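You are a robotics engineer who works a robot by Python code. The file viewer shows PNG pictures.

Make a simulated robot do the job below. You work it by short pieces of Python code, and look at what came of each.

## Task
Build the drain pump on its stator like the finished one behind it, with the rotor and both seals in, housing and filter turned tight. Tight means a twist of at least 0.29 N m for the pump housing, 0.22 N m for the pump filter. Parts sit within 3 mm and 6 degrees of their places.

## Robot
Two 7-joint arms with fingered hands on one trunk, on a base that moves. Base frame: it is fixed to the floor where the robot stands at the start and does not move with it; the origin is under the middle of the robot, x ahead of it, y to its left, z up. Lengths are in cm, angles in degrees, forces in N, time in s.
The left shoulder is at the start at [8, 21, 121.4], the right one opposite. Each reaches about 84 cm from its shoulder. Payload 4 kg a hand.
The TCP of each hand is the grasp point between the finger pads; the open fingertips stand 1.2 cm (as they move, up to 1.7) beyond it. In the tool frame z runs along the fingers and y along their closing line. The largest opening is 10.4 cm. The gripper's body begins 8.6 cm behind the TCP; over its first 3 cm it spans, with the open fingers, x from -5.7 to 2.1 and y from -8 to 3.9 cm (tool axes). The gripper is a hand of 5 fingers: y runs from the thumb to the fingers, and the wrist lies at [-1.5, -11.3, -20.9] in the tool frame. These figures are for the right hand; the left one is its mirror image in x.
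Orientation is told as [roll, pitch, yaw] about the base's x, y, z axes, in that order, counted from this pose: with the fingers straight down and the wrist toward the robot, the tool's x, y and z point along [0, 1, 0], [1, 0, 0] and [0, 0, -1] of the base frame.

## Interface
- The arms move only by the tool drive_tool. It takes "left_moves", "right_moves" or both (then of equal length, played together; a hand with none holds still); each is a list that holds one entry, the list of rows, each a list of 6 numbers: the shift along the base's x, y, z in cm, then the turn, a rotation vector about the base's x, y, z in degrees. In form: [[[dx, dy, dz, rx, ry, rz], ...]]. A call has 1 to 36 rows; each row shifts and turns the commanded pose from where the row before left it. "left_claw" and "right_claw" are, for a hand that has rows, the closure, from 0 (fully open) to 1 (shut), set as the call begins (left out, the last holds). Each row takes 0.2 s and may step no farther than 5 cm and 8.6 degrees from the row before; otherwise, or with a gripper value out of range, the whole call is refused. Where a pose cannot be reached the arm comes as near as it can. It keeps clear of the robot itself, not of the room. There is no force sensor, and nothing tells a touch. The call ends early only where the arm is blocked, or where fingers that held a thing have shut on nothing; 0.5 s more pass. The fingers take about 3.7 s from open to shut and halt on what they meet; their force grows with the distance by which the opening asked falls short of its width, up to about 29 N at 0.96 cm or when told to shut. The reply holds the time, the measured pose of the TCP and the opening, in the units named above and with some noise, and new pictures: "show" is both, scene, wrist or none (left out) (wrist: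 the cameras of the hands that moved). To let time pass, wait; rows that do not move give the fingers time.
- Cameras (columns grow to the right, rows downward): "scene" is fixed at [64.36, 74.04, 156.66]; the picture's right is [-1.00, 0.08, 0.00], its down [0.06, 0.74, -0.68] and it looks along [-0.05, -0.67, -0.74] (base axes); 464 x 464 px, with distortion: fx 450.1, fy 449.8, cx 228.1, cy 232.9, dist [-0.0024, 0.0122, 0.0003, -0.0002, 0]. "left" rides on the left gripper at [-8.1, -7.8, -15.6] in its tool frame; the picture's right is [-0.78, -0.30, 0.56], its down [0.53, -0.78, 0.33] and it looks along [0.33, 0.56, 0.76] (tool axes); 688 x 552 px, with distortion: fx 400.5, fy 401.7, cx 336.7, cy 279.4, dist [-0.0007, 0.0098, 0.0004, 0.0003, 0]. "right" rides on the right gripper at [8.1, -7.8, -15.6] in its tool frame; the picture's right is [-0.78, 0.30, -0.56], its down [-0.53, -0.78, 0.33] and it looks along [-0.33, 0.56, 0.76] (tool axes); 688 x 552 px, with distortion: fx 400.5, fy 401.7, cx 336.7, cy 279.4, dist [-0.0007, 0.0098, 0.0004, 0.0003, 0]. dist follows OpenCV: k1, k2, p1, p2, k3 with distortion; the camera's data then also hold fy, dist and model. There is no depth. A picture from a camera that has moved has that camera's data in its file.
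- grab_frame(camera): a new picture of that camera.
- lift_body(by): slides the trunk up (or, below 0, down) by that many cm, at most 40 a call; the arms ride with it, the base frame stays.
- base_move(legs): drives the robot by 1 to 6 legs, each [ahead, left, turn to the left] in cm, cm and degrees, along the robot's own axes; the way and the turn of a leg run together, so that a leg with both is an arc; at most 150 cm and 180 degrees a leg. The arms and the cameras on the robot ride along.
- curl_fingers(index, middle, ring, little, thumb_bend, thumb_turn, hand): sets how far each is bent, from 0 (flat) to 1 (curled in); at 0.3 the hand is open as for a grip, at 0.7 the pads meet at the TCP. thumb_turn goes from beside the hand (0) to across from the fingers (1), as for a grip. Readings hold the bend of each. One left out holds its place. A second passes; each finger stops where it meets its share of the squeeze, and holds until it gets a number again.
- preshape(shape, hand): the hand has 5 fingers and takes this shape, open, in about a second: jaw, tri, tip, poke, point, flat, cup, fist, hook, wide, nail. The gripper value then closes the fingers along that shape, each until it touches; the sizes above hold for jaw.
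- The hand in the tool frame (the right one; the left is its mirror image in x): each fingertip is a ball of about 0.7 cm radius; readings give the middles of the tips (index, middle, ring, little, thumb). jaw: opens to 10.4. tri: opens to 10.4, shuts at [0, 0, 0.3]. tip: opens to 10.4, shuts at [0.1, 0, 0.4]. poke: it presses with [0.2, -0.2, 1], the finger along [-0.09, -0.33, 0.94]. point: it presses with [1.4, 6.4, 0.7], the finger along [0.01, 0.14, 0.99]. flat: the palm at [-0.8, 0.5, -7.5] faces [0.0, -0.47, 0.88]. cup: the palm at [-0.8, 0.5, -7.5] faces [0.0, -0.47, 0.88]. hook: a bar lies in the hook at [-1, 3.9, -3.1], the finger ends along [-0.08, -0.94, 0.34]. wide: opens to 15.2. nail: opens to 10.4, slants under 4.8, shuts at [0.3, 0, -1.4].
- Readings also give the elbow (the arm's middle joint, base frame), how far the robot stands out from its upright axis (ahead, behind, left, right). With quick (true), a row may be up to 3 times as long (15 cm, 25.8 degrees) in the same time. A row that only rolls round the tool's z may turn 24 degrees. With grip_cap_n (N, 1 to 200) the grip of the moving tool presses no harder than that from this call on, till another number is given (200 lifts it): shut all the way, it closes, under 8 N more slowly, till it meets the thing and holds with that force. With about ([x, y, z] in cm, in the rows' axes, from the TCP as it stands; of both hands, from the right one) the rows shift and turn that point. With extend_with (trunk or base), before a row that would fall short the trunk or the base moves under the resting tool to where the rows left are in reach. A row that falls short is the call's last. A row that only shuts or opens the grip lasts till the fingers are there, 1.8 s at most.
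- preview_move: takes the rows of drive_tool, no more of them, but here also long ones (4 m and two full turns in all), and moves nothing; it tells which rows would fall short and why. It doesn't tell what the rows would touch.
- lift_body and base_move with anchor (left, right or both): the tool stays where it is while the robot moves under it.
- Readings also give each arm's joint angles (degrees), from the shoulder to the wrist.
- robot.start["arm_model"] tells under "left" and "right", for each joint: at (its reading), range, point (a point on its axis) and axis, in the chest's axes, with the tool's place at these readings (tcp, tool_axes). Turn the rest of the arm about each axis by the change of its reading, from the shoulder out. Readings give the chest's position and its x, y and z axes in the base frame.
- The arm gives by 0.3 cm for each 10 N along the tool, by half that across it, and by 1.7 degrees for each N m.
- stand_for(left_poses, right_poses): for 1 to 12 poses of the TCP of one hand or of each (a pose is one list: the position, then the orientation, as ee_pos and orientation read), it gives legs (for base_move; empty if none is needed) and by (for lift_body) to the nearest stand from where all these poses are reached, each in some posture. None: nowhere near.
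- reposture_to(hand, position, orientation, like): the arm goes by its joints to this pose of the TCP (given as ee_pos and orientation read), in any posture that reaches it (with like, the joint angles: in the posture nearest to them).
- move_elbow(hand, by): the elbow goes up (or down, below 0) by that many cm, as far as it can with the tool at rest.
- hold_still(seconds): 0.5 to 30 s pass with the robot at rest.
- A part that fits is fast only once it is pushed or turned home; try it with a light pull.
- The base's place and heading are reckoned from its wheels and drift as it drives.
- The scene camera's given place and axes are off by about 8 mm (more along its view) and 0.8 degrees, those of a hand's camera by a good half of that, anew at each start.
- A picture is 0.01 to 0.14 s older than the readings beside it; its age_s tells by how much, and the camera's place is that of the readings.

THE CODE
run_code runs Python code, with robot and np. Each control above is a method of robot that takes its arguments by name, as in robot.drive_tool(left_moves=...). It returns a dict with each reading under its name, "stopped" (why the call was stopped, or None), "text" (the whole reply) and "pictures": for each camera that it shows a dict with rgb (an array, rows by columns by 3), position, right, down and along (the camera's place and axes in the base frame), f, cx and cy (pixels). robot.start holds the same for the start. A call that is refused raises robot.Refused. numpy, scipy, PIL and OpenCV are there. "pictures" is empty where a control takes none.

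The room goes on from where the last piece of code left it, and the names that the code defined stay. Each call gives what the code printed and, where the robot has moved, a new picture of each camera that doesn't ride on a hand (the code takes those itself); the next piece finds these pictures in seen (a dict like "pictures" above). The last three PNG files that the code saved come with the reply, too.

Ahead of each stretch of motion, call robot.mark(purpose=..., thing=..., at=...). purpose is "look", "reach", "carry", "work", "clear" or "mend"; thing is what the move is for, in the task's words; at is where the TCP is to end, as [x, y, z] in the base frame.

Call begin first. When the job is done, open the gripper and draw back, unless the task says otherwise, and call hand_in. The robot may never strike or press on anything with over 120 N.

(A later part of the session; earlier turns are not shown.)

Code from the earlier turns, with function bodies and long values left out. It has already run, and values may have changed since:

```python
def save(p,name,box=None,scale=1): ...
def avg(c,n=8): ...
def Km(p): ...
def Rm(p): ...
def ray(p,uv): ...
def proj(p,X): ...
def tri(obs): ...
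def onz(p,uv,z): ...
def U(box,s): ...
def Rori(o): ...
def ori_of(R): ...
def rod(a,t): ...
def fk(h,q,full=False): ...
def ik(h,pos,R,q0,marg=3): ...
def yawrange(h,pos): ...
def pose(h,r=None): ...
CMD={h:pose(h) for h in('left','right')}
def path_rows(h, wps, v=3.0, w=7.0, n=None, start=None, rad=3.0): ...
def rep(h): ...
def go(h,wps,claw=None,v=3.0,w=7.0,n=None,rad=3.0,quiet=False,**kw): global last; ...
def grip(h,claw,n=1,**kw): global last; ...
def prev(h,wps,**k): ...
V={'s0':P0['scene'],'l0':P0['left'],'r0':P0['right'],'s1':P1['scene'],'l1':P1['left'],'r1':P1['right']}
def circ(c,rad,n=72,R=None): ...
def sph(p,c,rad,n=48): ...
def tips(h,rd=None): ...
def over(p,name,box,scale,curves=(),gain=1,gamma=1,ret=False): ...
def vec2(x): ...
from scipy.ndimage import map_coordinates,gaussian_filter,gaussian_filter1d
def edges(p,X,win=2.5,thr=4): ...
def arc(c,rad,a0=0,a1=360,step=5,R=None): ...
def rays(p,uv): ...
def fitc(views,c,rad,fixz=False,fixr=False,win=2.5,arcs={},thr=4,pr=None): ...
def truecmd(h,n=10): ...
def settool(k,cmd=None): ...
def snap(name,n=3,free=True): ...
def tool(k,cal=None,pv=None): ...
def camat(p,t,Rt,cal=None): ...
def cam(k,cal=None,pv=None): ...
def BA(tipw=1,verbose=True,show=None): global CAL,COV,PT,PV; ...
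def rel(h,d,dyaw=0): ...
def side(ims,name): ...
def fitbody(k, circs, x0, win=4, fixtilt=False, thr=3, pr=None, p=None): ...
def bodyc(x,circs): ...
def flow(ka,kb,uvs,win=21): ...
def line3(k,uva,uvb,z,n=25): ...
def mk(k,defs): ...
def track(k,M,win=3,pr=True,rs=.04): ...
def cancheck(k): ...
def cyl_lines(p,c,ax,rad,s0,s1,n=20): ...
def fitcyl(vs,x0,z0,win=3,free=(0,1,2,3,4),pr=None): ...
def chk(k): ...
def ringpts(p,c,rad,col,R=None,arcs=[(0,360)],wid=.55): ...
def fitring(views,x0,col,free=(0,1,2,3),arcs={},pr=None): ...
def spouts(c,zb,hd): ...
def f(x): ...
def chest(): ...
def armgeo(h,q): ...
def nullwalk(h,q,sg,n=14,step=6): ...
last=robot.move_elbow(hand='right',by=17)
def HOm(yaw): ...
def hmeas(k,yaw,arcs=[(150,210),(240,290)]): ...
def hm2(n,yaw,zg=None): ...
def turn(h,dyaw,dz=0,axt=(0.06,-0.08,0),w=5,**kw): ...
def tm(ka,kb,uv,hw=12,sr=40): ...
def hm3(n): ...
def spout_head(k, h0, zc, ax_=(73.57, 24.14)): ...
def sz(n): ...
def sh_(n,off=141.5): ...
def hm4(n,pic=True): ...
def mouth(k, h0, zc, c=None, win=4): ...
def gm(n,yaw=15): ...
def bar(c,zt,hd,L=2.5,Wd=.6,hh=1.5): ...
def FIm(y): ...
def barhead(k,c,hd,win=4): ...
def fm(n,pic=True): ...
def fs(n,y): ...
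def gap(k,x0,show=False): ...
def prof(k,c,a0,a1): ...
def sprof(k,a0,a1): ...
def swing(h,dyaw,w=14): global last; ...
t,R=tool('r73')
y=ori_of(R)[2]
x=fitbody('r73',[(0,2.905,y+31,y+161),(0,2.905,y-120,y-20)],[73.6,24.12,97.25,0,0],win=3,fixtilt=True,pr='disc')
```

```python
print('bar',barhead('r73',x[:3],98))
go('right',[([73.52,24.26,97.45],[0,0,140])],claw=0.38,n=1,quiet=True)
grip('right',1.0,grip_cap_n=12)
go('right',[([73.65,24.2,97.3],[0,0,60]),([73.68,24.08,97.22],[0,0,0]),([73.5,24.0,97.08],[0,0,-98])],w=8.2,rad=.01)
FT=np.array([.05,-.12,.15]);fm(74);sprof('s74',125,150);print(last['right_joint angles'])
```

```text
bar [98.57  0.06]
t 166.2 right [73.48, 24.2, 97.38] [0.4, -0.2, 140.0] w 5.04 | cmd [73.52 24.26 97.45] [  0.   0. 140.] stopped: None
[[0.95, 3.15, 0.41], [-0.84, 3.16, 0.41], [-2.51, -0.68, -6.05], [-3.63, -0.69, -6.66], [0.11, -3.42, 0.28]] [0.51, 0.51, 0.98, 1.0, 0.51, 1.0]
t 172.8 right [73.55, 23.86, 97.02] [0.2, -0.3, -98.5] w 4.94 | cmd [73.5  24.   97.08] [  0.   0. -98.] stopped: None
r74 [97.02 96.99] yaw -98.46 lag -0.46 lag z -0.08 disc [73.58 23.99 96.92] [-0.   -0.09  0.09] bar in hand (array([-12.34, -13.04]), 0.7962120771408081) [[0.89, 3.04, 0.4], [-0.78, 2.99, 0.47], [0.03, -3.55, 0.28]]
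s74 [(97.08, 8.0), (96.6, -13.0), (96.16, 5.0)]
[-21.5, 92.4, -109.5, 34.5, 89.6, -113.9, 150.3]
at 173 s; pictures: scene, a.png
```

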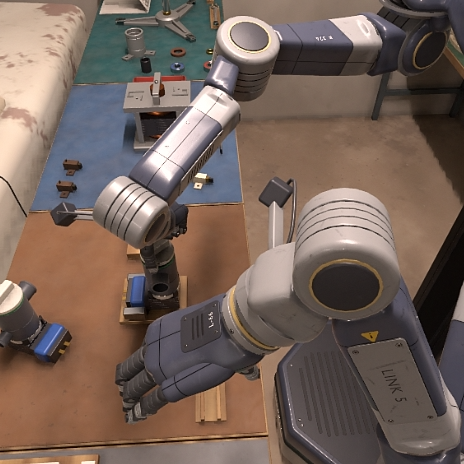

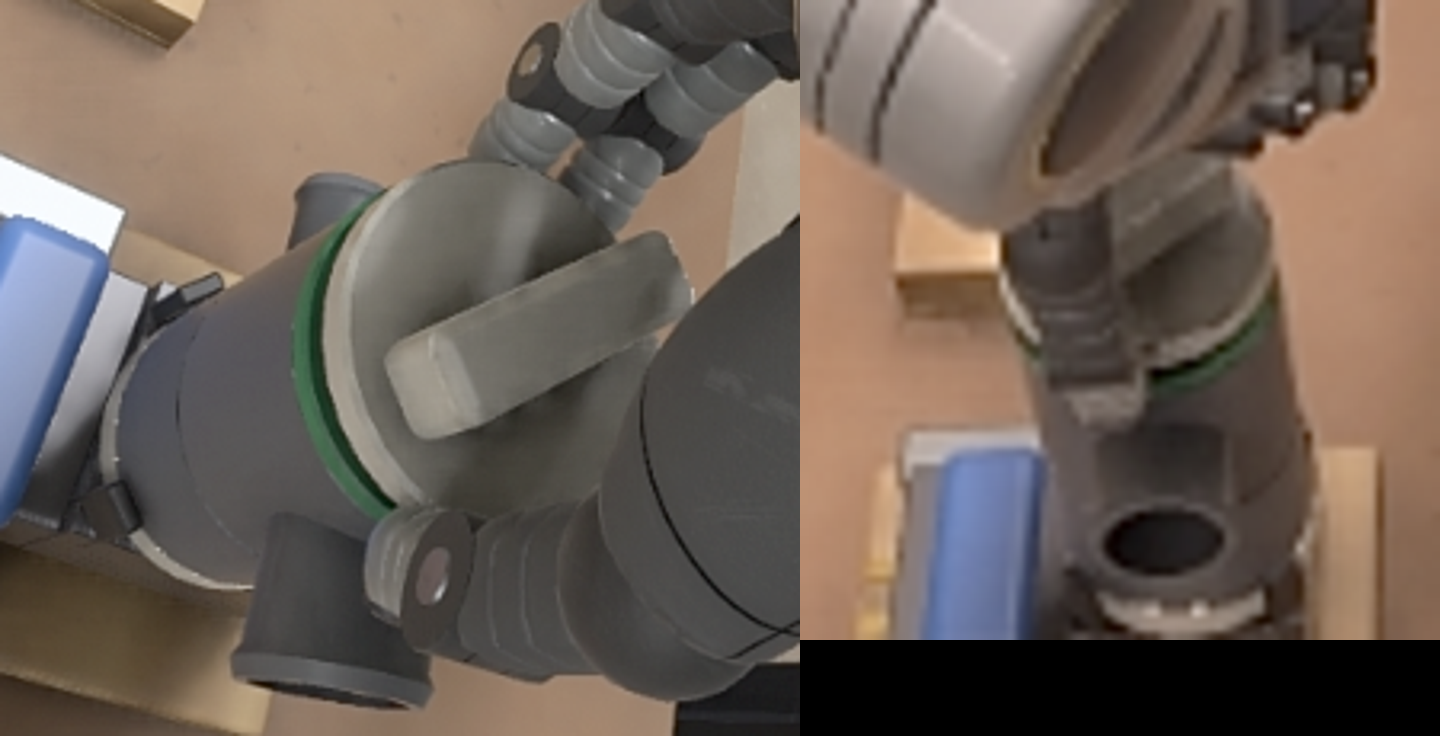

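```python
grip('right',0.38)
go('right',[([73.55,24.2,98.2],[0,0,-90])],n=2,quiet=True)
swing('right',220)
snap('r75');snap('s75');t,R=tool('r75');y=ori_of(R)[2];sprof('s75',125,150)
x=fitbody('r75',[(0,2.905,y+31,y+161),(0,2.905,y-50,y+30)],[73.6,24.2,96.95,0,0],win=3,fixtilt=True,pr='disc');print((x[:3]-t)@R,t,'bar',barhead('r75',x[:3],40));prof('r75',x[:3],y+100,y+155)
side([over(cam('r75'),None,(180,240,430,470),3.2,[circ(x[:3],2.905),np.concatenate(bar(x[:2],x[2]+1.5,40,2.38))],gamma=.7,ret=True),over(cam('s75'),None,(115,220,195,300),8,[],gamma=.7,ret=True)],'a.png')
```

```text
t 174.3 right [73.61, 23.83, 97.04] [0.2, -0.4, -98.1] w 6.53 | cmd [73.5  24.   97.08] [  0.   0. -98.] stopped: None
[[0.9, 3.93, 0.38], [-0.8, 3.89, 0.38], [-2.47, -0.69, -5.78], [-3.69, -0.73, -6.44], [0.02, -4.15, 0.26]] [0.45, 0.45, 0.97, 0.98, 0.45, 0.99]
t 179.0 right [73.6, 24.06, 98.08] [0.2, -0.5, 129.9] w 6.53 | cmd [73.55 24.2  98.2 ] [  0.   0. 130.] stopped: None
s75 [(97.5, -3.0), (96.22, 3.0)]
disc r75 [73.565, 24.242, 97.039, 0.0, 0.0] n 71 med 0.11
[-0.11  0.12  1.09] [73.57 24.08 98.13] bar [40.16  0.09]
r75 green from -0.64 to -1.46 [(-0.0, 32.0), (-0.52, 35.0), (-0.92, 16.0), (-1.14, 10.0), (-1.4, 5.0), (-1.58, 6.0)]
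at 179 s; pictures: scene, a.png
```

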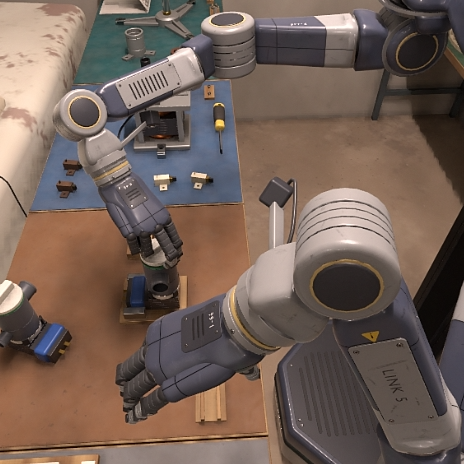

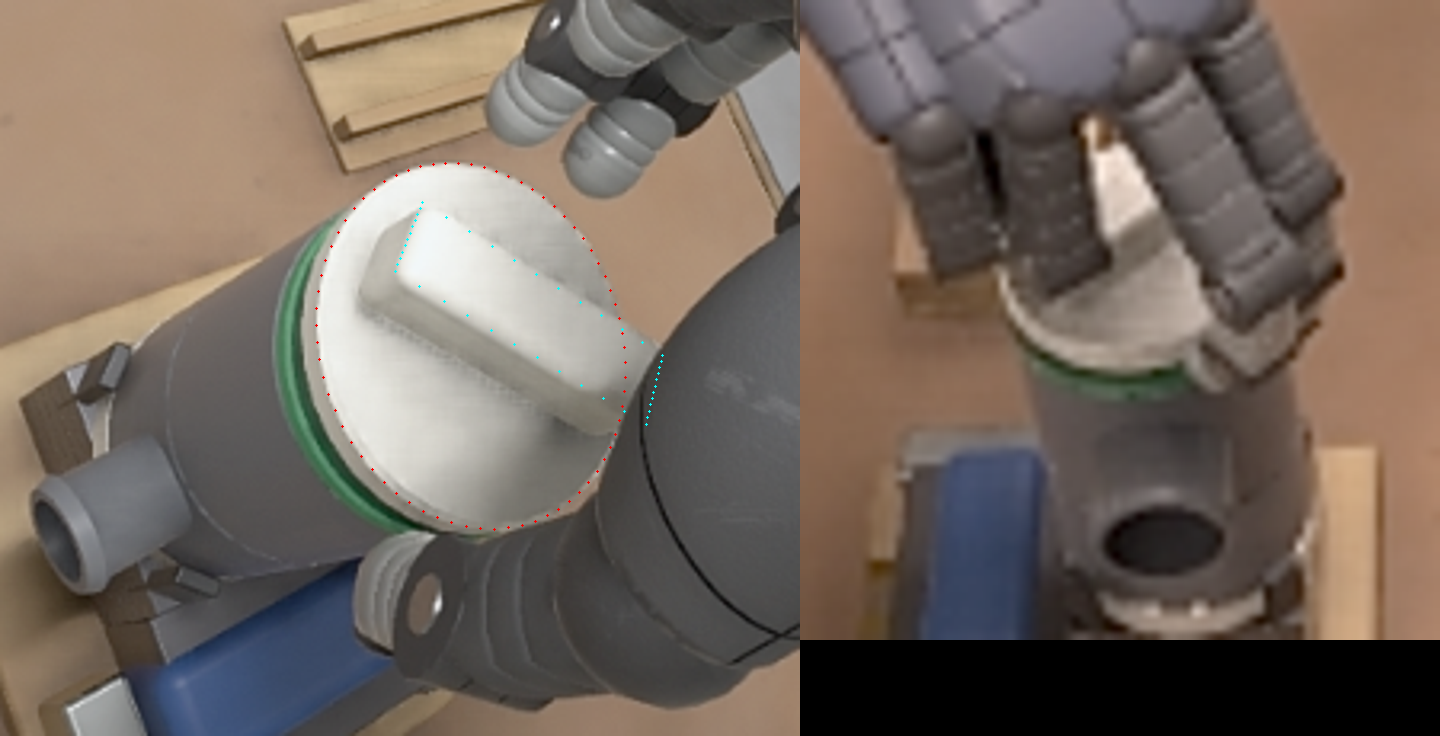

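```python
go('right',[rel('right',[0,.14,.16])],claw=0.6,n=1,quiet=True)
grip('right',1.0,grip_cap_n=20)
snap('r76',free=False)
FT=np.array([0,0,1.25])
def fm2(n,hd,pic=True,new=True):
    k='r%d'%n;sk='s%d'%n
    if new:snap(k,free=False);snap(sk)
    t,R=tool(k);y=ori_of(R)[2]
    x=fitbody(k,[(0,2.905,y+40,y+165)],[*(t+R@FT),0,0],win=2,fixtilt=True);x=fitc([k],t+R@FT,2.905,fixz=True,fixr=True,arcs={k:[(y+40,y+175,3),(y-60,y-40,3)]},win=2)
    b=barhead(k,x[:3],hd)
    print(k,V[k]['ts'][:,2],'yaw %.2f lag %.2f'%(y,y-ori_of(CMD['right'][1])[2]),'lag',t-CMD['right'][0],'disc in hand',(x[:3]-t)@R,'bar',b,np.array(V[k]['rd']['right_fingertips'])[[0,1,4]].tolist());prof(k,x[:3],y+100,y+155)
    if pic:side([over(cam(k),None,(180,240,430,470),3.2,[np.concatenate(bar(x[:2],x[2]+1.5,hd,2.38))],gamma=.7,ret=True),over(cam(sk),None,(115,220,195,300),8,[],gamma=.7,ret=True)],'a.png')
fm2(76,40,False,False)
w_=last['right_gripper_width'];ft=np.array(last['right_fingertips']);assert w_<1.6 and abs(ft[0,1]-ft[1,1])<.5
go('right',[([73.6,24.22,98.25],[0,0,60]),([73.6,24.1,98.17],[0,0,0]),([73.5,24.1,98.05],[0,0,-98])],w=8.2,rad=.01)
fm2(77,172)
```

```text
t 180.5 right [73.54, 24.43, 98.34] [0.3, -0.4, 129.8] w 3.85 | cmd [73.55 24.34 98.36] [  0.   0. 130.] stopped: None
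[[0.92, 2.54, 0.37], [-0.98, 2.82, 0.37], [-2.52, -0.61, -6.02], [-3.64, -0.74, -6.63], [0.04, -2.72, 0.32]] [0.56, 0.54, 0.98, 0.99, 0.55, 1.0]
r76 [98.34 98.2 ] yaw 129.80 lag -0.20 lag [ 0.05 -0.04 -0.09] disc in hand [ 0.06 -0.11  1.25] bar [40.39  0.09] [[0.92, 2.54, 0.37], [-0.98, 2.82, 0.37], [0.04, -2.72, 0.32]]
r76 green from -0.64 to -1.46 [(-0.0, 31.0), (-0.52, 32.0), (-0.9, 18.0), (-1.14, 10.0), (-1.38, 4.0), (-1.58, 4.0)]
Traceback (most recent call last):
  File "code106", line 15, in <module>
    w_=last['right_gripper_width'];ft=np.array(last['right_fingertips']);assert w_<1.6 and abs(ft[0,1]-ft[1,1])<.5
                                                                                ^^^^^^^^^^^^^^^^^^^^^^^^^^^^^^^^^^
AssertionError
at 180 s; pictures: scene
```

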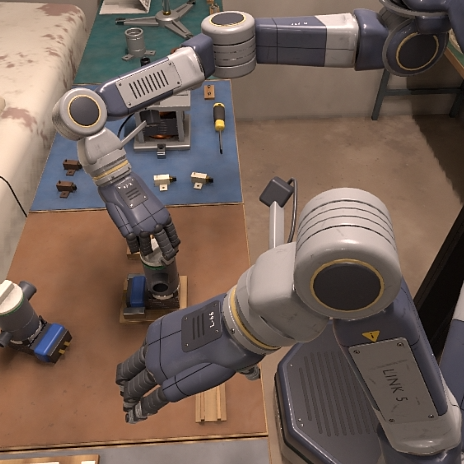

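```python
go('right',[rel('right',[0,-.05,.14])],claw=1.0,n=2)
print(last['right_fingertips'])
if last['right_gripper_width']>1.6: grip('right',1.0)
FT=np.array([0,0,1.37]);fm2(77,40)
```

```text
time_s: 181.3
left_ee_pos: [67.06, 53.39, 111.64]
left_orientation: [-0.1, 0.2, 0.0]
left_gripper_width: 10.38
left_shape: jaw
left_bend: [0.3, 0.3, 0.3, 0.3, 0.3, 0.97]
left_fingertips: [[-0.6, 5.77, 0.3], [1.04, 5.95, 0.42], [2.81, 6.02, -0.02], [4.29, 5.8, -1.86], [0.02, -5.89, 0.23]]
left_joint angles: [52.7, 63.6, -32.7, 110.3, 51.1, -115.5, 17.9]
left_elbow: [44.03, 64.37, 106.52]
right_ee_pos: [73.63, 24.11, 98.31]
right_orientation: [0.3, -0.3, 129.8]
right_gripper_width: 2.44
right_shape: tri
right_bend: [0.66, 0.66, 1.0, 1.0, 0.62, 1.0]
right_fingertips: [[0.88, 1.36, 0.21], [-0.86, 1.47, 0.09], [-2.55, -0.67, -6.31], [-3.7, -0.78, -6.82], [0.03, -1.23, 0.01]]
right_joint angles: [4.0, 86.5, -86.3, 40.2, 122.1, -91.9, -93.0]
right_elbow: [58.7, -3.16, 119.46]
right joints allow a turn about the tool's z of: [240.0, -30.0]
trunk travel left (down, up): [-58.8, 25.2]
robot x, y, heading: [21.11, 22.23, 0.0]
stands out: [67.0, 27.0, 49.8, 31.6]
chest position: [21.57, 22.08, 121.29]
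chest axes: [[1.0, 0.0006, -0.0034], [-0.0006, 1.0, -0.0007], [0.0034, 0.0007, 1.0]]
stopped in row 2 (right hand): the held thing left the tool; the commanded pose is now the measured one
t 181.3 right [73.63, 24.11, 98.31] [0.3, -0.3, 129.8] w 2.44 | cmd [73.55 24.29 98.5 ] [  0.   0. 130.] stopped: stopped in row 2 (right hand): the held thing left the tool; the commanded pose is now the measured one
[[0.88, 1.36, 0.21], [-0.86, 1.47, 0.09], [-2.55, -0.67, -6.31], [-3.7, -0.78, -6.82], [0.03, -1.23, 0.01]]
t 182.0 right [73.71, 24.22, 98.43] [0.2, -0.5, 129.8] w 1.6 | cmd [73.55 24.29 98.5 ] [  0.   0. 130.] stopped: None
[[0.74, 1.17, 0.34], [-0.9, 1.35, 0.17], [-2.49, -0.47, -6.38], [-3.6, -0.62, -7.01], [0.13, -1.08, 0.1]] [0.67, 0.67, 1.0, 1.0, 0.64, 1.0]
r77 [98.43 98.37] yaw 129.75 lag -0.25 lag [ 0.08 -0.16 -0.1 ] disc in hand [-0.07  0.08  1.37] bar [37.8  -0.18] [[0.74, 1.17, 0.34], [-0.9, 1.35, 0.17], [0.13, -1.08, 0.1]]
r77 green from -0.62 to -1.46 [(-0.0, 33.0), (-0.52, 37.0), (-0.92, 16.0), (-1.14, 10.0), (-1.4, 4.0), (-1.58, 5.0)]
at 182 s; pictures: scene, a.png
```

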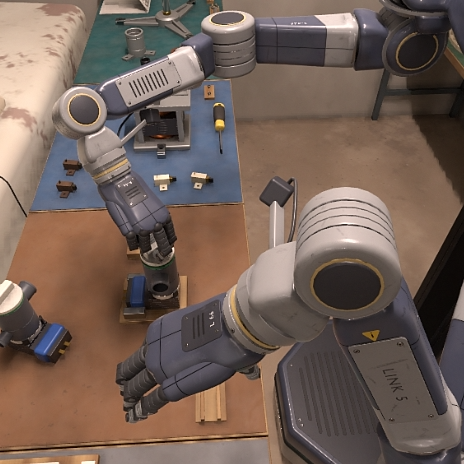

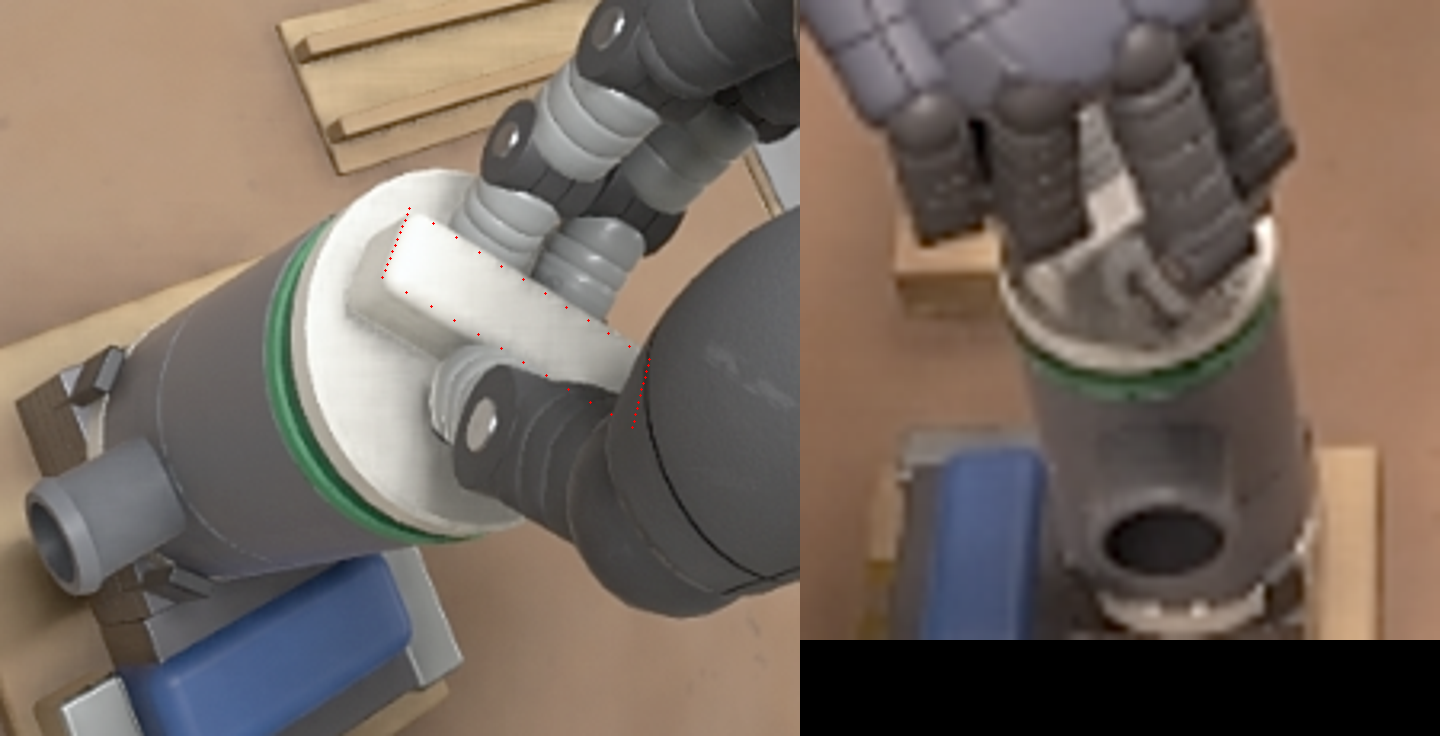

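```python
CMD['right']=(np.array([73.63,24.15,98.35]),Rori([.3,-.35,129.8]));tc=truecmd('right',10);print(tc[0]);CMD['right']=(tc[0],CMD['right'][1])
go('right',[([73.6,24.2,98.25],[0,0,60]),([73.6,24.1,98.15],[0,0,0]),([73.52,24.08,98.02],[0,0,-98])],w=8.2,rad=.01)
FT=np.array([0,0,1.33]);fm2(78,172);print(last['right_gripper_width'])
```

```text
[73.64 24.06 98.33]
t 188.2 right [73.55, 24.28, 98.19] [0.3, -0.4, -97.8] w 1.26 | cmd [73.52 24.08 98.02] [  0.   0. -98.] stopped: None
r78 [98.19 98.11] yaw -97.82 lag 0.18 lag [0.02 0.11 0.13] disc in hand [0.03 0.04 1.33] bar [170.47   0.06] [[0.83, 1.19, 0.35], [-0.84, 1.14, 0.26], [0.14, -1.08, 0.06]]
r78 green from -0.62 to -1.30 [(0.3, 14.0), (-0.52, 34.0), (-0.72, 7.0), (-0.98, 3.0)]
1.26
at 188 s; pictures: scene, a.png
```

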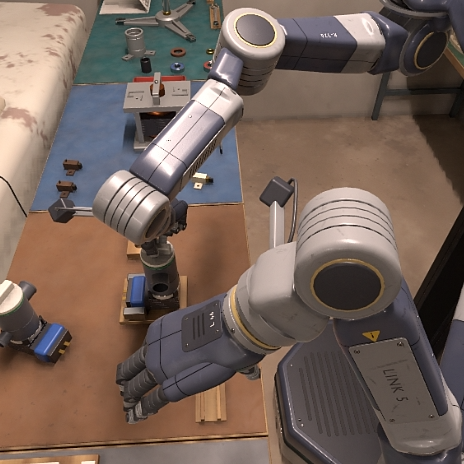

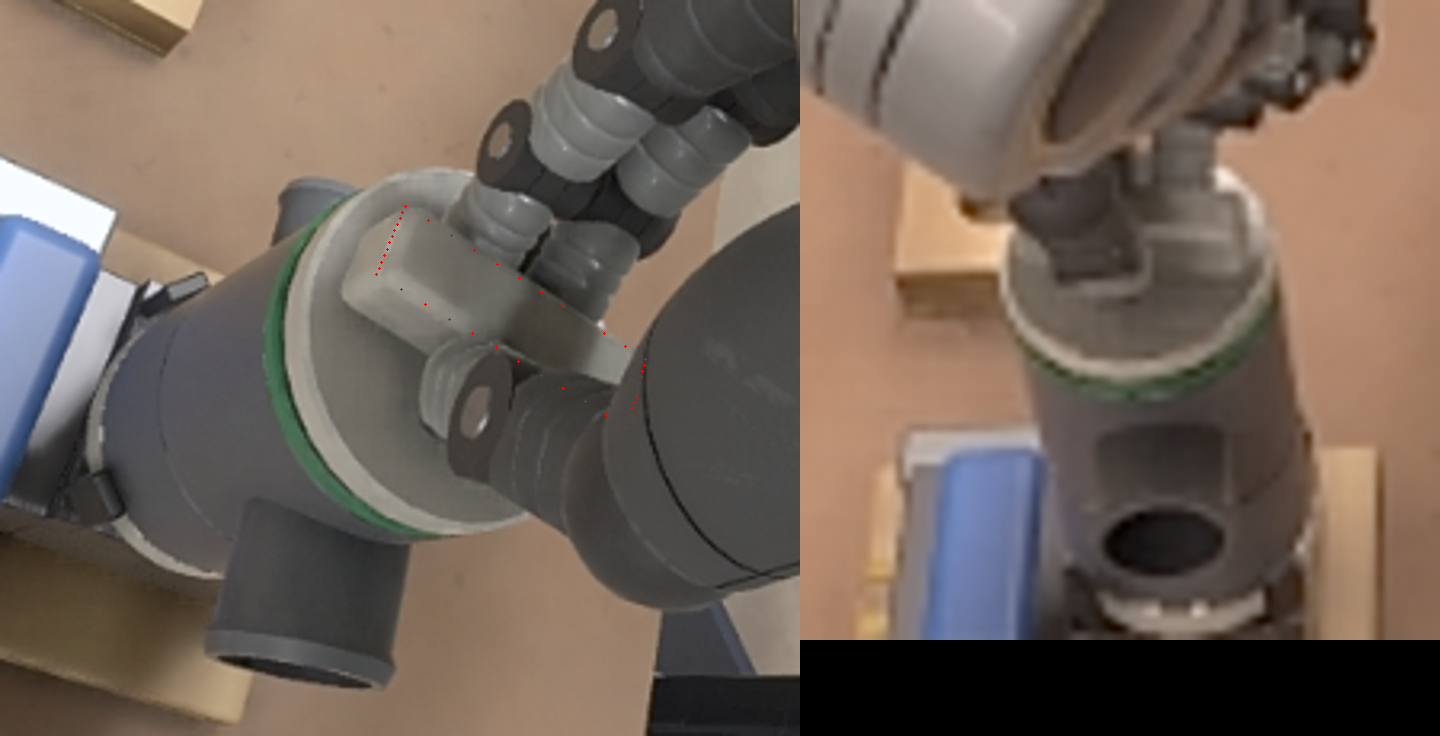

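```python
grip('right',0.73)
go('right',[([73.55,24.15,100.0],[0,0,-95])],n=2,quiet=True)
swing('right',172)
go('right',[([73.6,24.18,98.15],[0,0,81])],n=3)
snap('r79');snap('s79');t,R=tool('r79');y=ori_of(R)[2]
x=fitbody('r79',[(0,2.905,y+25,y+165),(0,2.905,y-60,y-35)],[73.6,24.15,96.8,0,0],win=3,fixtilt=True,pr='disc');FT=(x[:3]-t)@R;print(FT)
fm2(79,171,new=False)
```

```text
t 189.7 right [73.75, 24.15, 98.05] [0.6, -0.2, -98.0] w 3.04 | cmd [73.52 24.08 98.02] [  0.   0. -98.] stopped: None
[[0.87, 2.39, 0.38], [-0.77, 2.01, 0.37], [-2.53, -0.81, -5.65], [-3.62, -0.95, -6.35], [0.03, -2.2, 0.26]] [0.56, 0.6, 0.96, 0.97, 0.58, 1.0]
t 193.7 right [73.39, 24.22, 100.01] [0.1, -0.2, 77.2] w 2.76 | cmd [ 73.55  24.15 100.  ] [ 0.  0. 77.] stopped: None
t 194.7 right [73.63, 24.33, 98.18] [-0.1, -0.1, 80.7] w 2.77 | cmd [73.6  24.18 98.15] [ 0.  0. 81.] stopped: None
disc r79 [73.65, 24.154, 96.641, 0.0, 0.0] n 54 med 0.10
[-0.07 -0.12  1.52]
r79 [98.18 98.16 98.15] yaw 80.67 lag -0.33 lag [0.   0.1  0.01] disc in hand [-0.07 -0.12  1.52] bar [172.     0.13] [[0.8, 2.06, 0.47], [-0.93, 2.02, 0.45], [0.03, -2.2, 0.26]]
r79 green from -0.54 to -1.14 [(-0.0, 31.0), (-0.5, 25.0), (-0.8, 5.0), (-1.1, 11.0), (-1.32, 11.0)]
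at 195 s; pictures: scene, a.png
```

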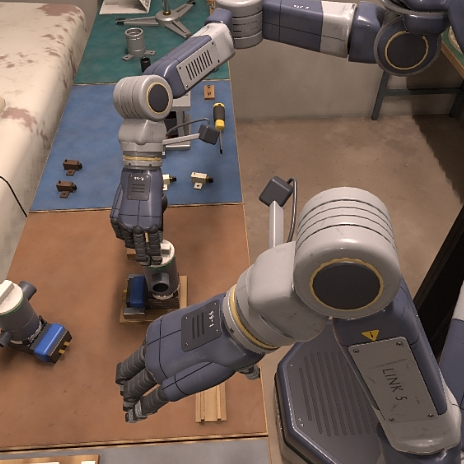

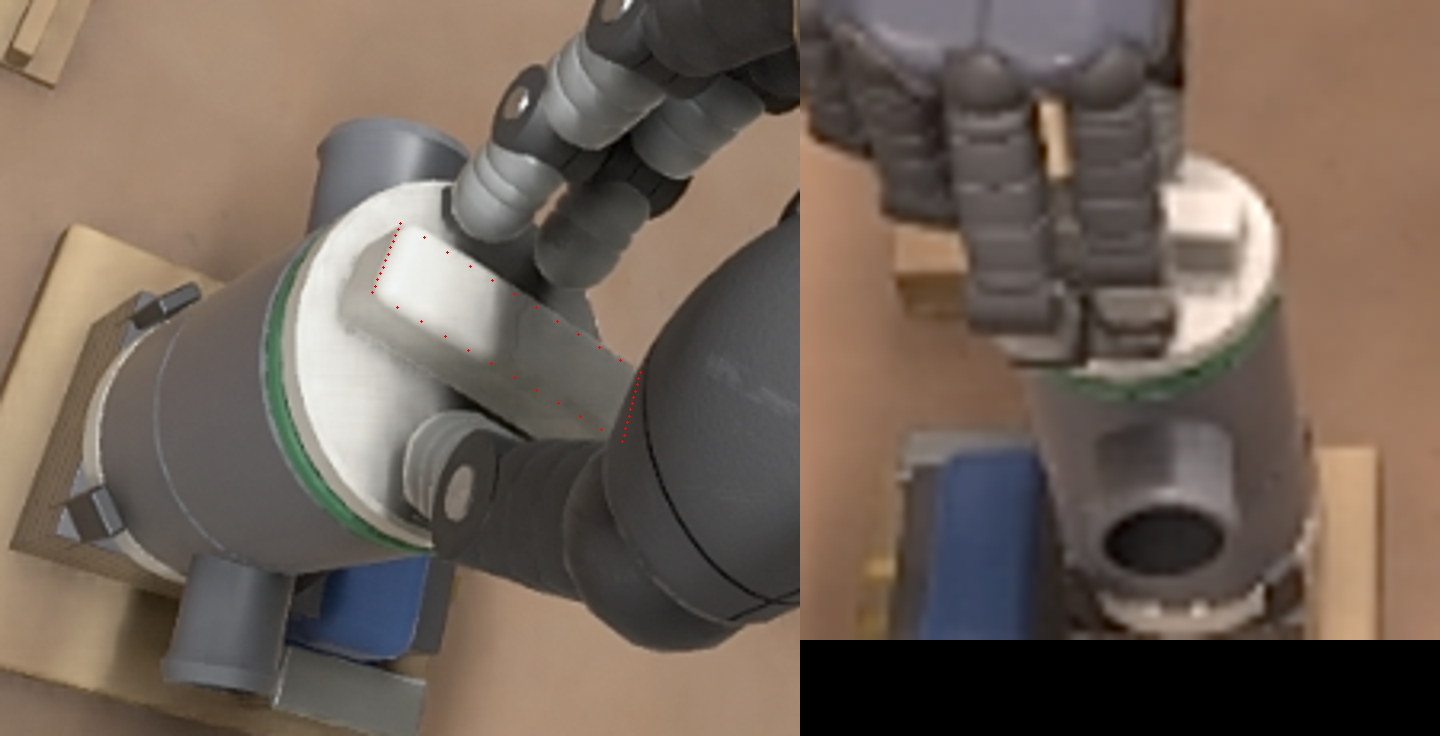

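```python
go('right',[rel('right',[.03,-.07,-.2])],n=1,quiet=True)
grip('right',1.0,grip_cap_n=28)
ft=np.array(last['right_fingertips']);assert last['right_gripper_width']<1.9
go('right',[([73.62,24.1,97.75],[0,0,15])],w=7.5)
FT=np.array([0,-.03,1.22]);fm2(80,105);print(last['right_gripper_width'],mouth('s80',91,93.15,[73.59,24.14],2))
```

```text
t 197.1 right [73.63, 24.23, 98.25] [-0.2, 0.1, 80.8] w 0.47 | cmd [73.63 24.11 97.95] [ 0.  0. 81.] stopped: None
[[1.21, 0.89, 0.39], [-0.53, 1.19, 0.29], [-2.43, -0.67, -6.04], [-3.57, -0.68, -6.63], [-0.21, -1.18, 0.3]] [0.69, 0.66, 0.98, 0.99, 0.67, 1.0]
t 199.5 right [73.67, 24.23, 98.14] [0.0, -0.4, 15.0] w 0.5 | cmd [73.62 24.1  97.75] [ 0.  0. 15.] stopped: None
r80 [98.14 98.15] yaw 14.94 lag -0.06 lag [0.14 0.14 0.39] disc in hand [-0.02 -0.19  1.22] bar [102.92  -0.  ] [[0.68, 1.13, 0.45], [-1.03, 0.87, 0.23], [0.06, -1.19, 0.26]]
r80 green from -0.54 to -1.06 [(-0.02, 21.0), (-0.52, 20.0), (-1.06, 7.0), (-1.24, 6.0)]
0.5 (array([92.31, 93.19,  1.29]), np.float64(0.11))
at 200 s; pictures: scene, a.png
```

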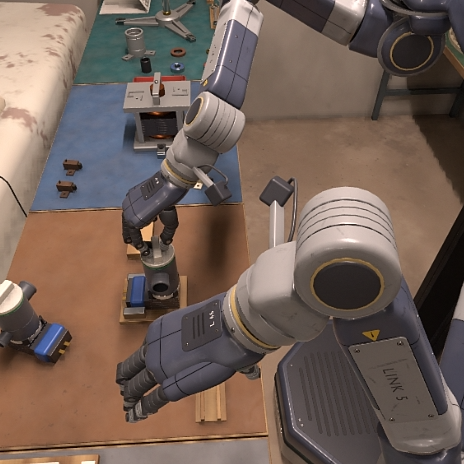

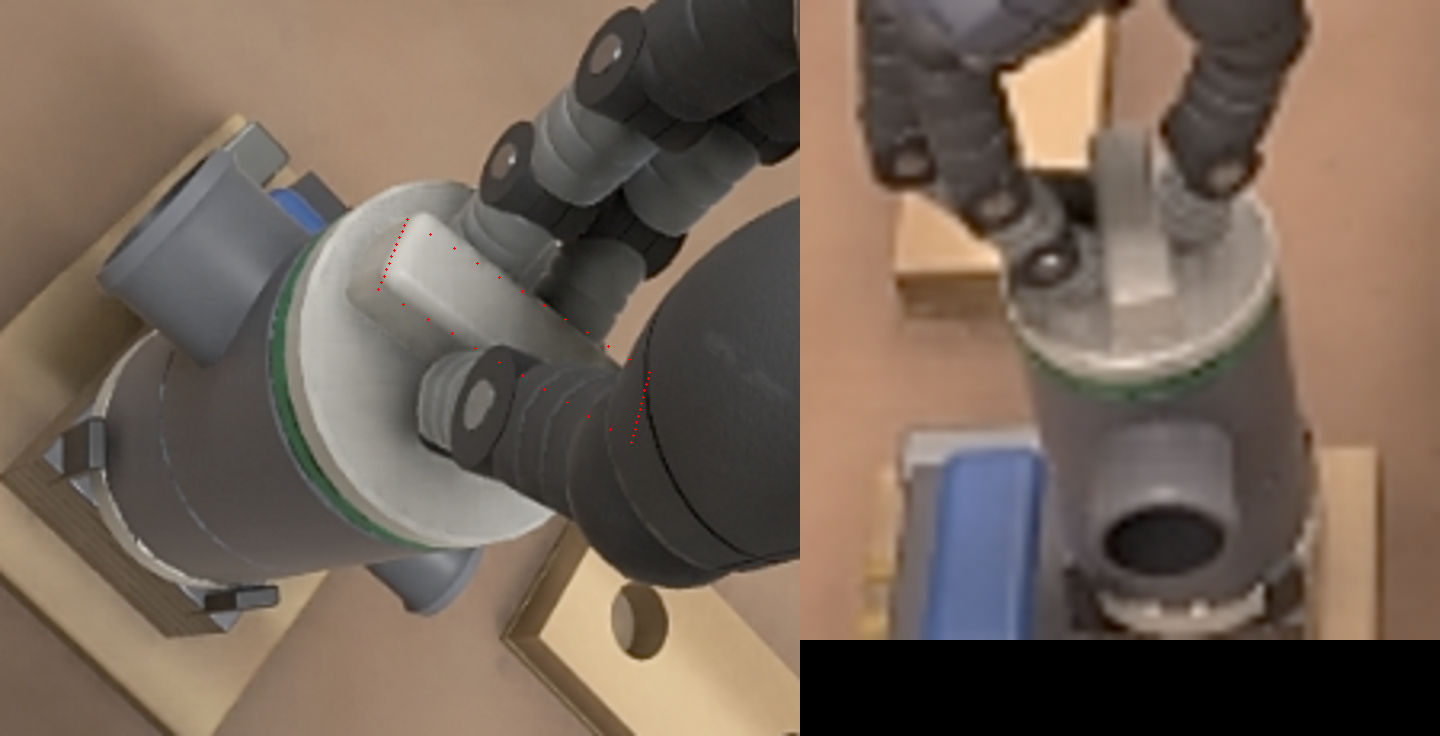

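```python
go('right',[([73.66,24.12,97.9],[0,0,0])],w=4)
FT=np.array([0,-.05,1.45]);fm2(81,85);print(last['right_gripper_width'],mouth('s81',91,93.15,[73.59,24.14],2))
```

```text
t 200.8 right [73.71, 24.2, 98.12] [0.1, -0.3, 0.3] w 0.51 | cmd [73.66 24.12 97.9 ] [0. 0. 0.] stopped: None
r81 [98.12 98.05] yaw 0.28 lag 0.28 lag [0.06 0.09 0.18] disc in hand [-0.08 -0.12  1.45] bar [84.99  0.03] [[0.88, 1.01, 0.39], [-1.16, 0.9, 0.26], [0.01, -1.32, 0.27]]
r81 green from -0.52 to -1.06 [(0.3, 4.0), (-0.02, 18.0), (-0.52, 21.0), (-1.06, 5.0), (-1.22, 5.0)]
0.51 (array([92.26, 93.19,  1.29]), np.float64(0.1))
at 201 s; pictures: scene, a.png
```

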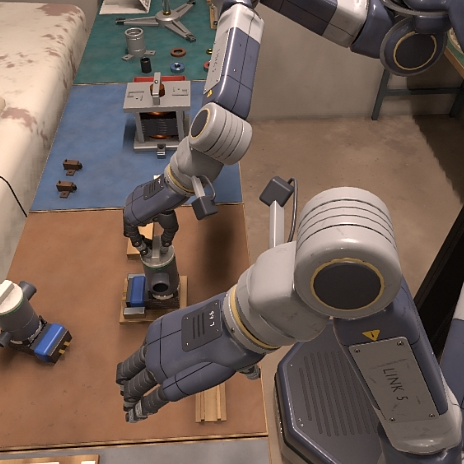

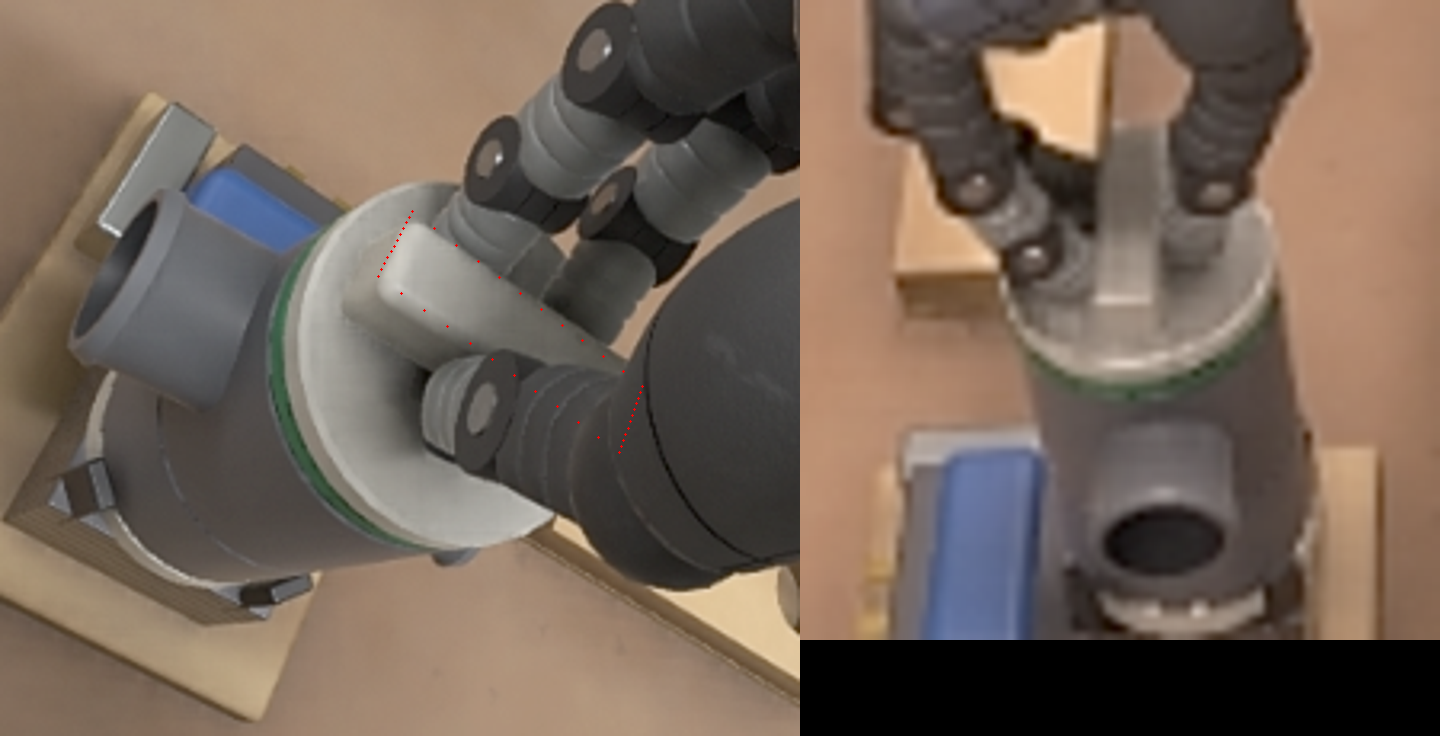

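```python
import inspect
print(CMD['right'])
r=go('right',[([73.66,24.12,97.9],[0,0,-8])],w=2.5)
fm2(82,83)
print(mouth('s82',91,93.15,[73.59,24.14],2))
```

```text
(array([73.66, 24.12, 97.9 ]), array([[ 0.,  1.,  0.],
       [ 1.,  0.,  0.],
       [ 0.,  0., -1.]]))
t 202.2 right [73.71, 24.24, 98.1] [0.0, 0.0, -7.9] w 0.57 | cmd [73.66 24.12 97.9 ] [ 0.  0. -8.] stopped: None
r82 [98.1  98.09] yaw -7.90 lag 0.10 lag [0.05 0.06 0.2 ] disc in hand [-0.08 -0.11  1.45] bar [85.04 -0.14] [[0.72, 1.06, 0.39], [-1.16, 0.9, 0.26], [0.01, -1.32, 0.27]]
r82 green from -0.52 to -1.06 [(0.3, 6.0), (-0.0, 17.0), (-0.52, 19.0), (-1.02, 4.0), (-1.22, 5.0)]
(array([92.21, 93.18,  1.29]), np.float64(0.1))
at 202 s; pictures: scene, a.png
```

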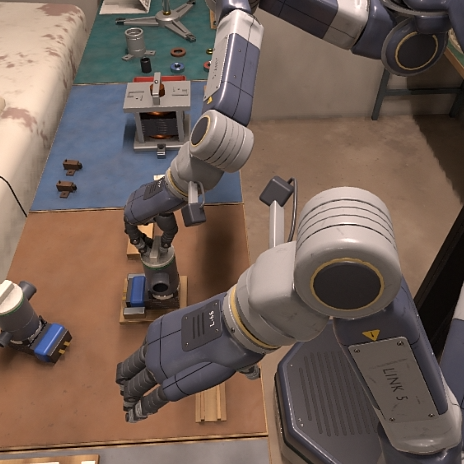

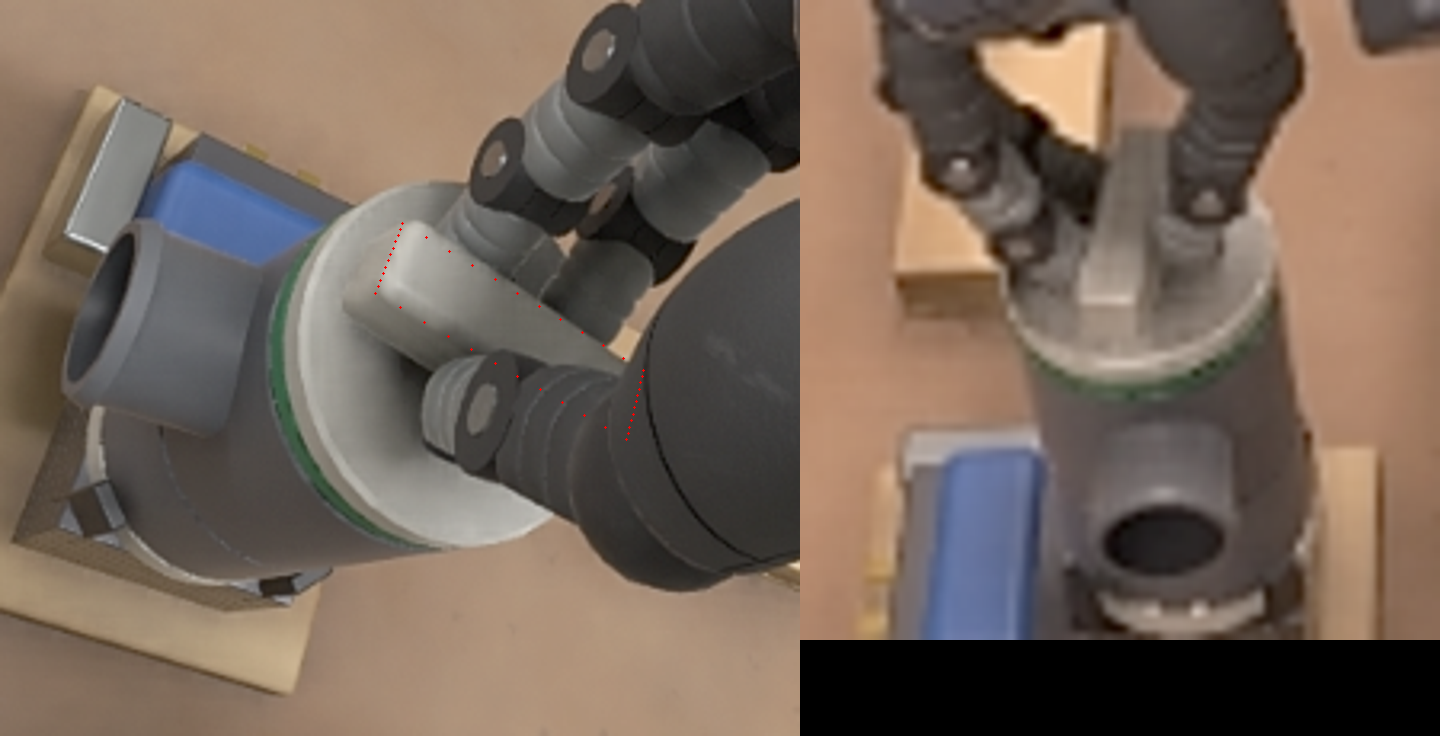

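```python
print(last['text'])
ys=[]
for i in range(6):
    snap('r900'); p,R=tool('r900'); ys.append(np.r_[p,ori_of(R)])
print(np.round(ys,2))
```

```text
time_s: 202.2
left_ee_pos: [66.93, 53.38, 111.62]
left_orientation: [-0.1, 0.2, 0.1]
left_gripper_width: 10.38
left_shape: jaw
left_bend: [0.3, 0.3, 0.3, 0.3, 0.3, 0.97]
left_fingertips: [[-0.6, 5.77, 0.3], [1.04, 5.95, 0.42], [2.81, 6.02, -0.02], [4.29, 5.8, -1.86], [0.02, -5.89, 0.23]]
left_joint angles: [52.7, 63.5, -32.8, 110.3, 51.0, -115.3, 17.8]
left_elbow: [43.93, 64.7, 106.54]
right_ee_pos: [73.71, 24.24, 98.1]
right_orientation: [0.0, 0.0, -7.9]
right_gripper_width: 0.57
right_shape: tri
right_bend: [0.67, 0.69, 1.0, 1.0, 0.67, 1.0]
right_fingertips: [[0.72, 1.06, 0.39], [-1.16, 0.9, 0.26], [-2.5, -0.44, -6.63], [-3.71, -0.56, -7.1], [0.01, -1.32, 0.27]]
right_joint angles: [5.4, 104.4, -110.4, 87.9, 66.9, -71.9, 98.0]
right_elbow: [57.49, -3.57, 129.77]
right joints allow a turn about the tool's z of: [100.0, -170.0]
trunk travel left (down, up): [-58.8, 25.2]
robot x, y, heading: [21.11, 22.24, 0.1]
stands out: [57.7, 27.0, 49.8, 31.9]
chest position: [21.17, 21.89, 121.52]
chest axes: [[1.0, 0.0009, -0.0024], [-0.0009, 1.0, -0.0008], [0.0024, 0.0008, 1.0]]
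[[73.69 24.16 98.03 -0.06  0.05 -7.9 ]
 [73.69 24.16 98.03 -0.06  0.05 -7.9 ]
 [73.69 24.16 98.03 -0.06  0.05 -7.9 ]
 [73.69 24.16 98.03 -0.06  0.05 -7.9 ]
 [73.69 24.16 98.03 -0.06  0.05 -7.9 ]
 [73.69 24.16 98.03 -0.06  0.05 -7.9 ]]
at 202 s; pictures: none, as the robot has not moved
```

```python
r=go('right',[([73.66,24.12,97.9],[0,0,-18])],w=2.5)
fm2(83,82)
print(mouth('s83',91,93.15,[73.59,24.14],2)); print(last['right_bend'],last['right_orientation'],last['right_joint angles'])
```

```text
t 203.5 right [73.7, 24.23, 98.04] [-0.1, -0.2, -17.6] w 0.57 | cmd [73.66 24.12 97.9 ] [  0.   0. -18.] stopped: None
r83 [98.04 98.09] yaw -17.60 lag 0.40 lag [0.08 0.1  0.17] disc in hand [-0.14 -0.06  1.45] bar [84.03 -0.17] [[0.72, 1.06, 0.39], [-1.16, 0.9, 0.26], [-0.14, -1.16, 0.26]]
r83 green from -0.48 to -1.02 [(0.32, 7.0), (0.04, 11.0), (-0.48, 18.0), (-1.16, 5.0)]
(array([92.19, 93.18,  1.28]), np.float64(0.09))
[0.68, 0.69, 1.0, 1.0, 0.67, 1.0] [-0.1, -0.2, -17.6] [1.7, 104.1, -111.0, 84.7, 68.8, -78.0, 105.7]
at 204 s; pictures: scene, a.png
```

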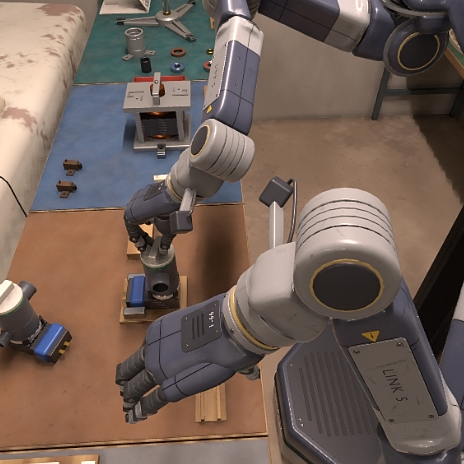

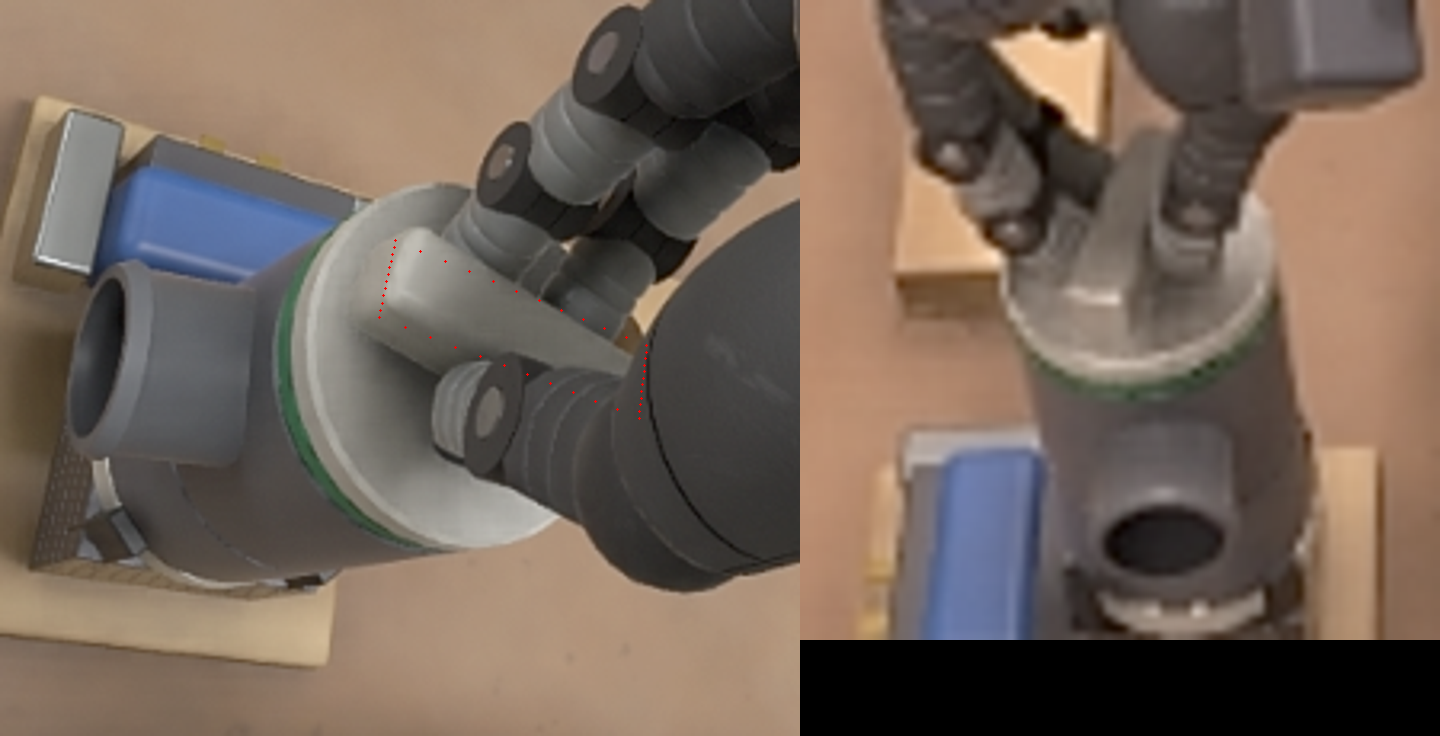

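```python
r=go('right',[([73.66,24.12,97.9],[0,0,-28])],w=2.5)
fm2(84,63)
print(mouth('s84',91,93.15,[73.59,24.14],2)); print(last['right_bend'],last['right_orientation'],last['right_joint angles'])
```

```text
t 205.0 right [73.71, 24.22, 98.03] [0.0, -0.2, -28.0] w 0.57 | cmd [73.66 24.12 97.9 ] [  0.   0. -28.] stopped: None
r84 [98.03 98.09] yaw -28.04 lag -0.04 lag [0.12 0.1  0.16] disc in hand [-0.11 -0.02  1.45] bar [64.17 -0.02] [[0.72, 1.06, 0.39], [-1.16, 0.9, 0.26], [-0.14, -1.16, 0.26]]
r84 green from -0.42 to -0.98 [(0.34, 6.0), (0.08, 8.0), (-0.44, 15.0), (-0.86, 3.0), (-1.1, 4.0)]
(array([92.18, 93.17,  1.27]), np.float64(0.11))
[0.68, 0.69, 1.0, 1.0, 0.67, 1.0] [0.0, -0.2, -28.0] [-2.0, 103.3, -111.4, 80.2, 71.5, -84.2, 112.8]
at 205 s; pictures: scene, a.png
```

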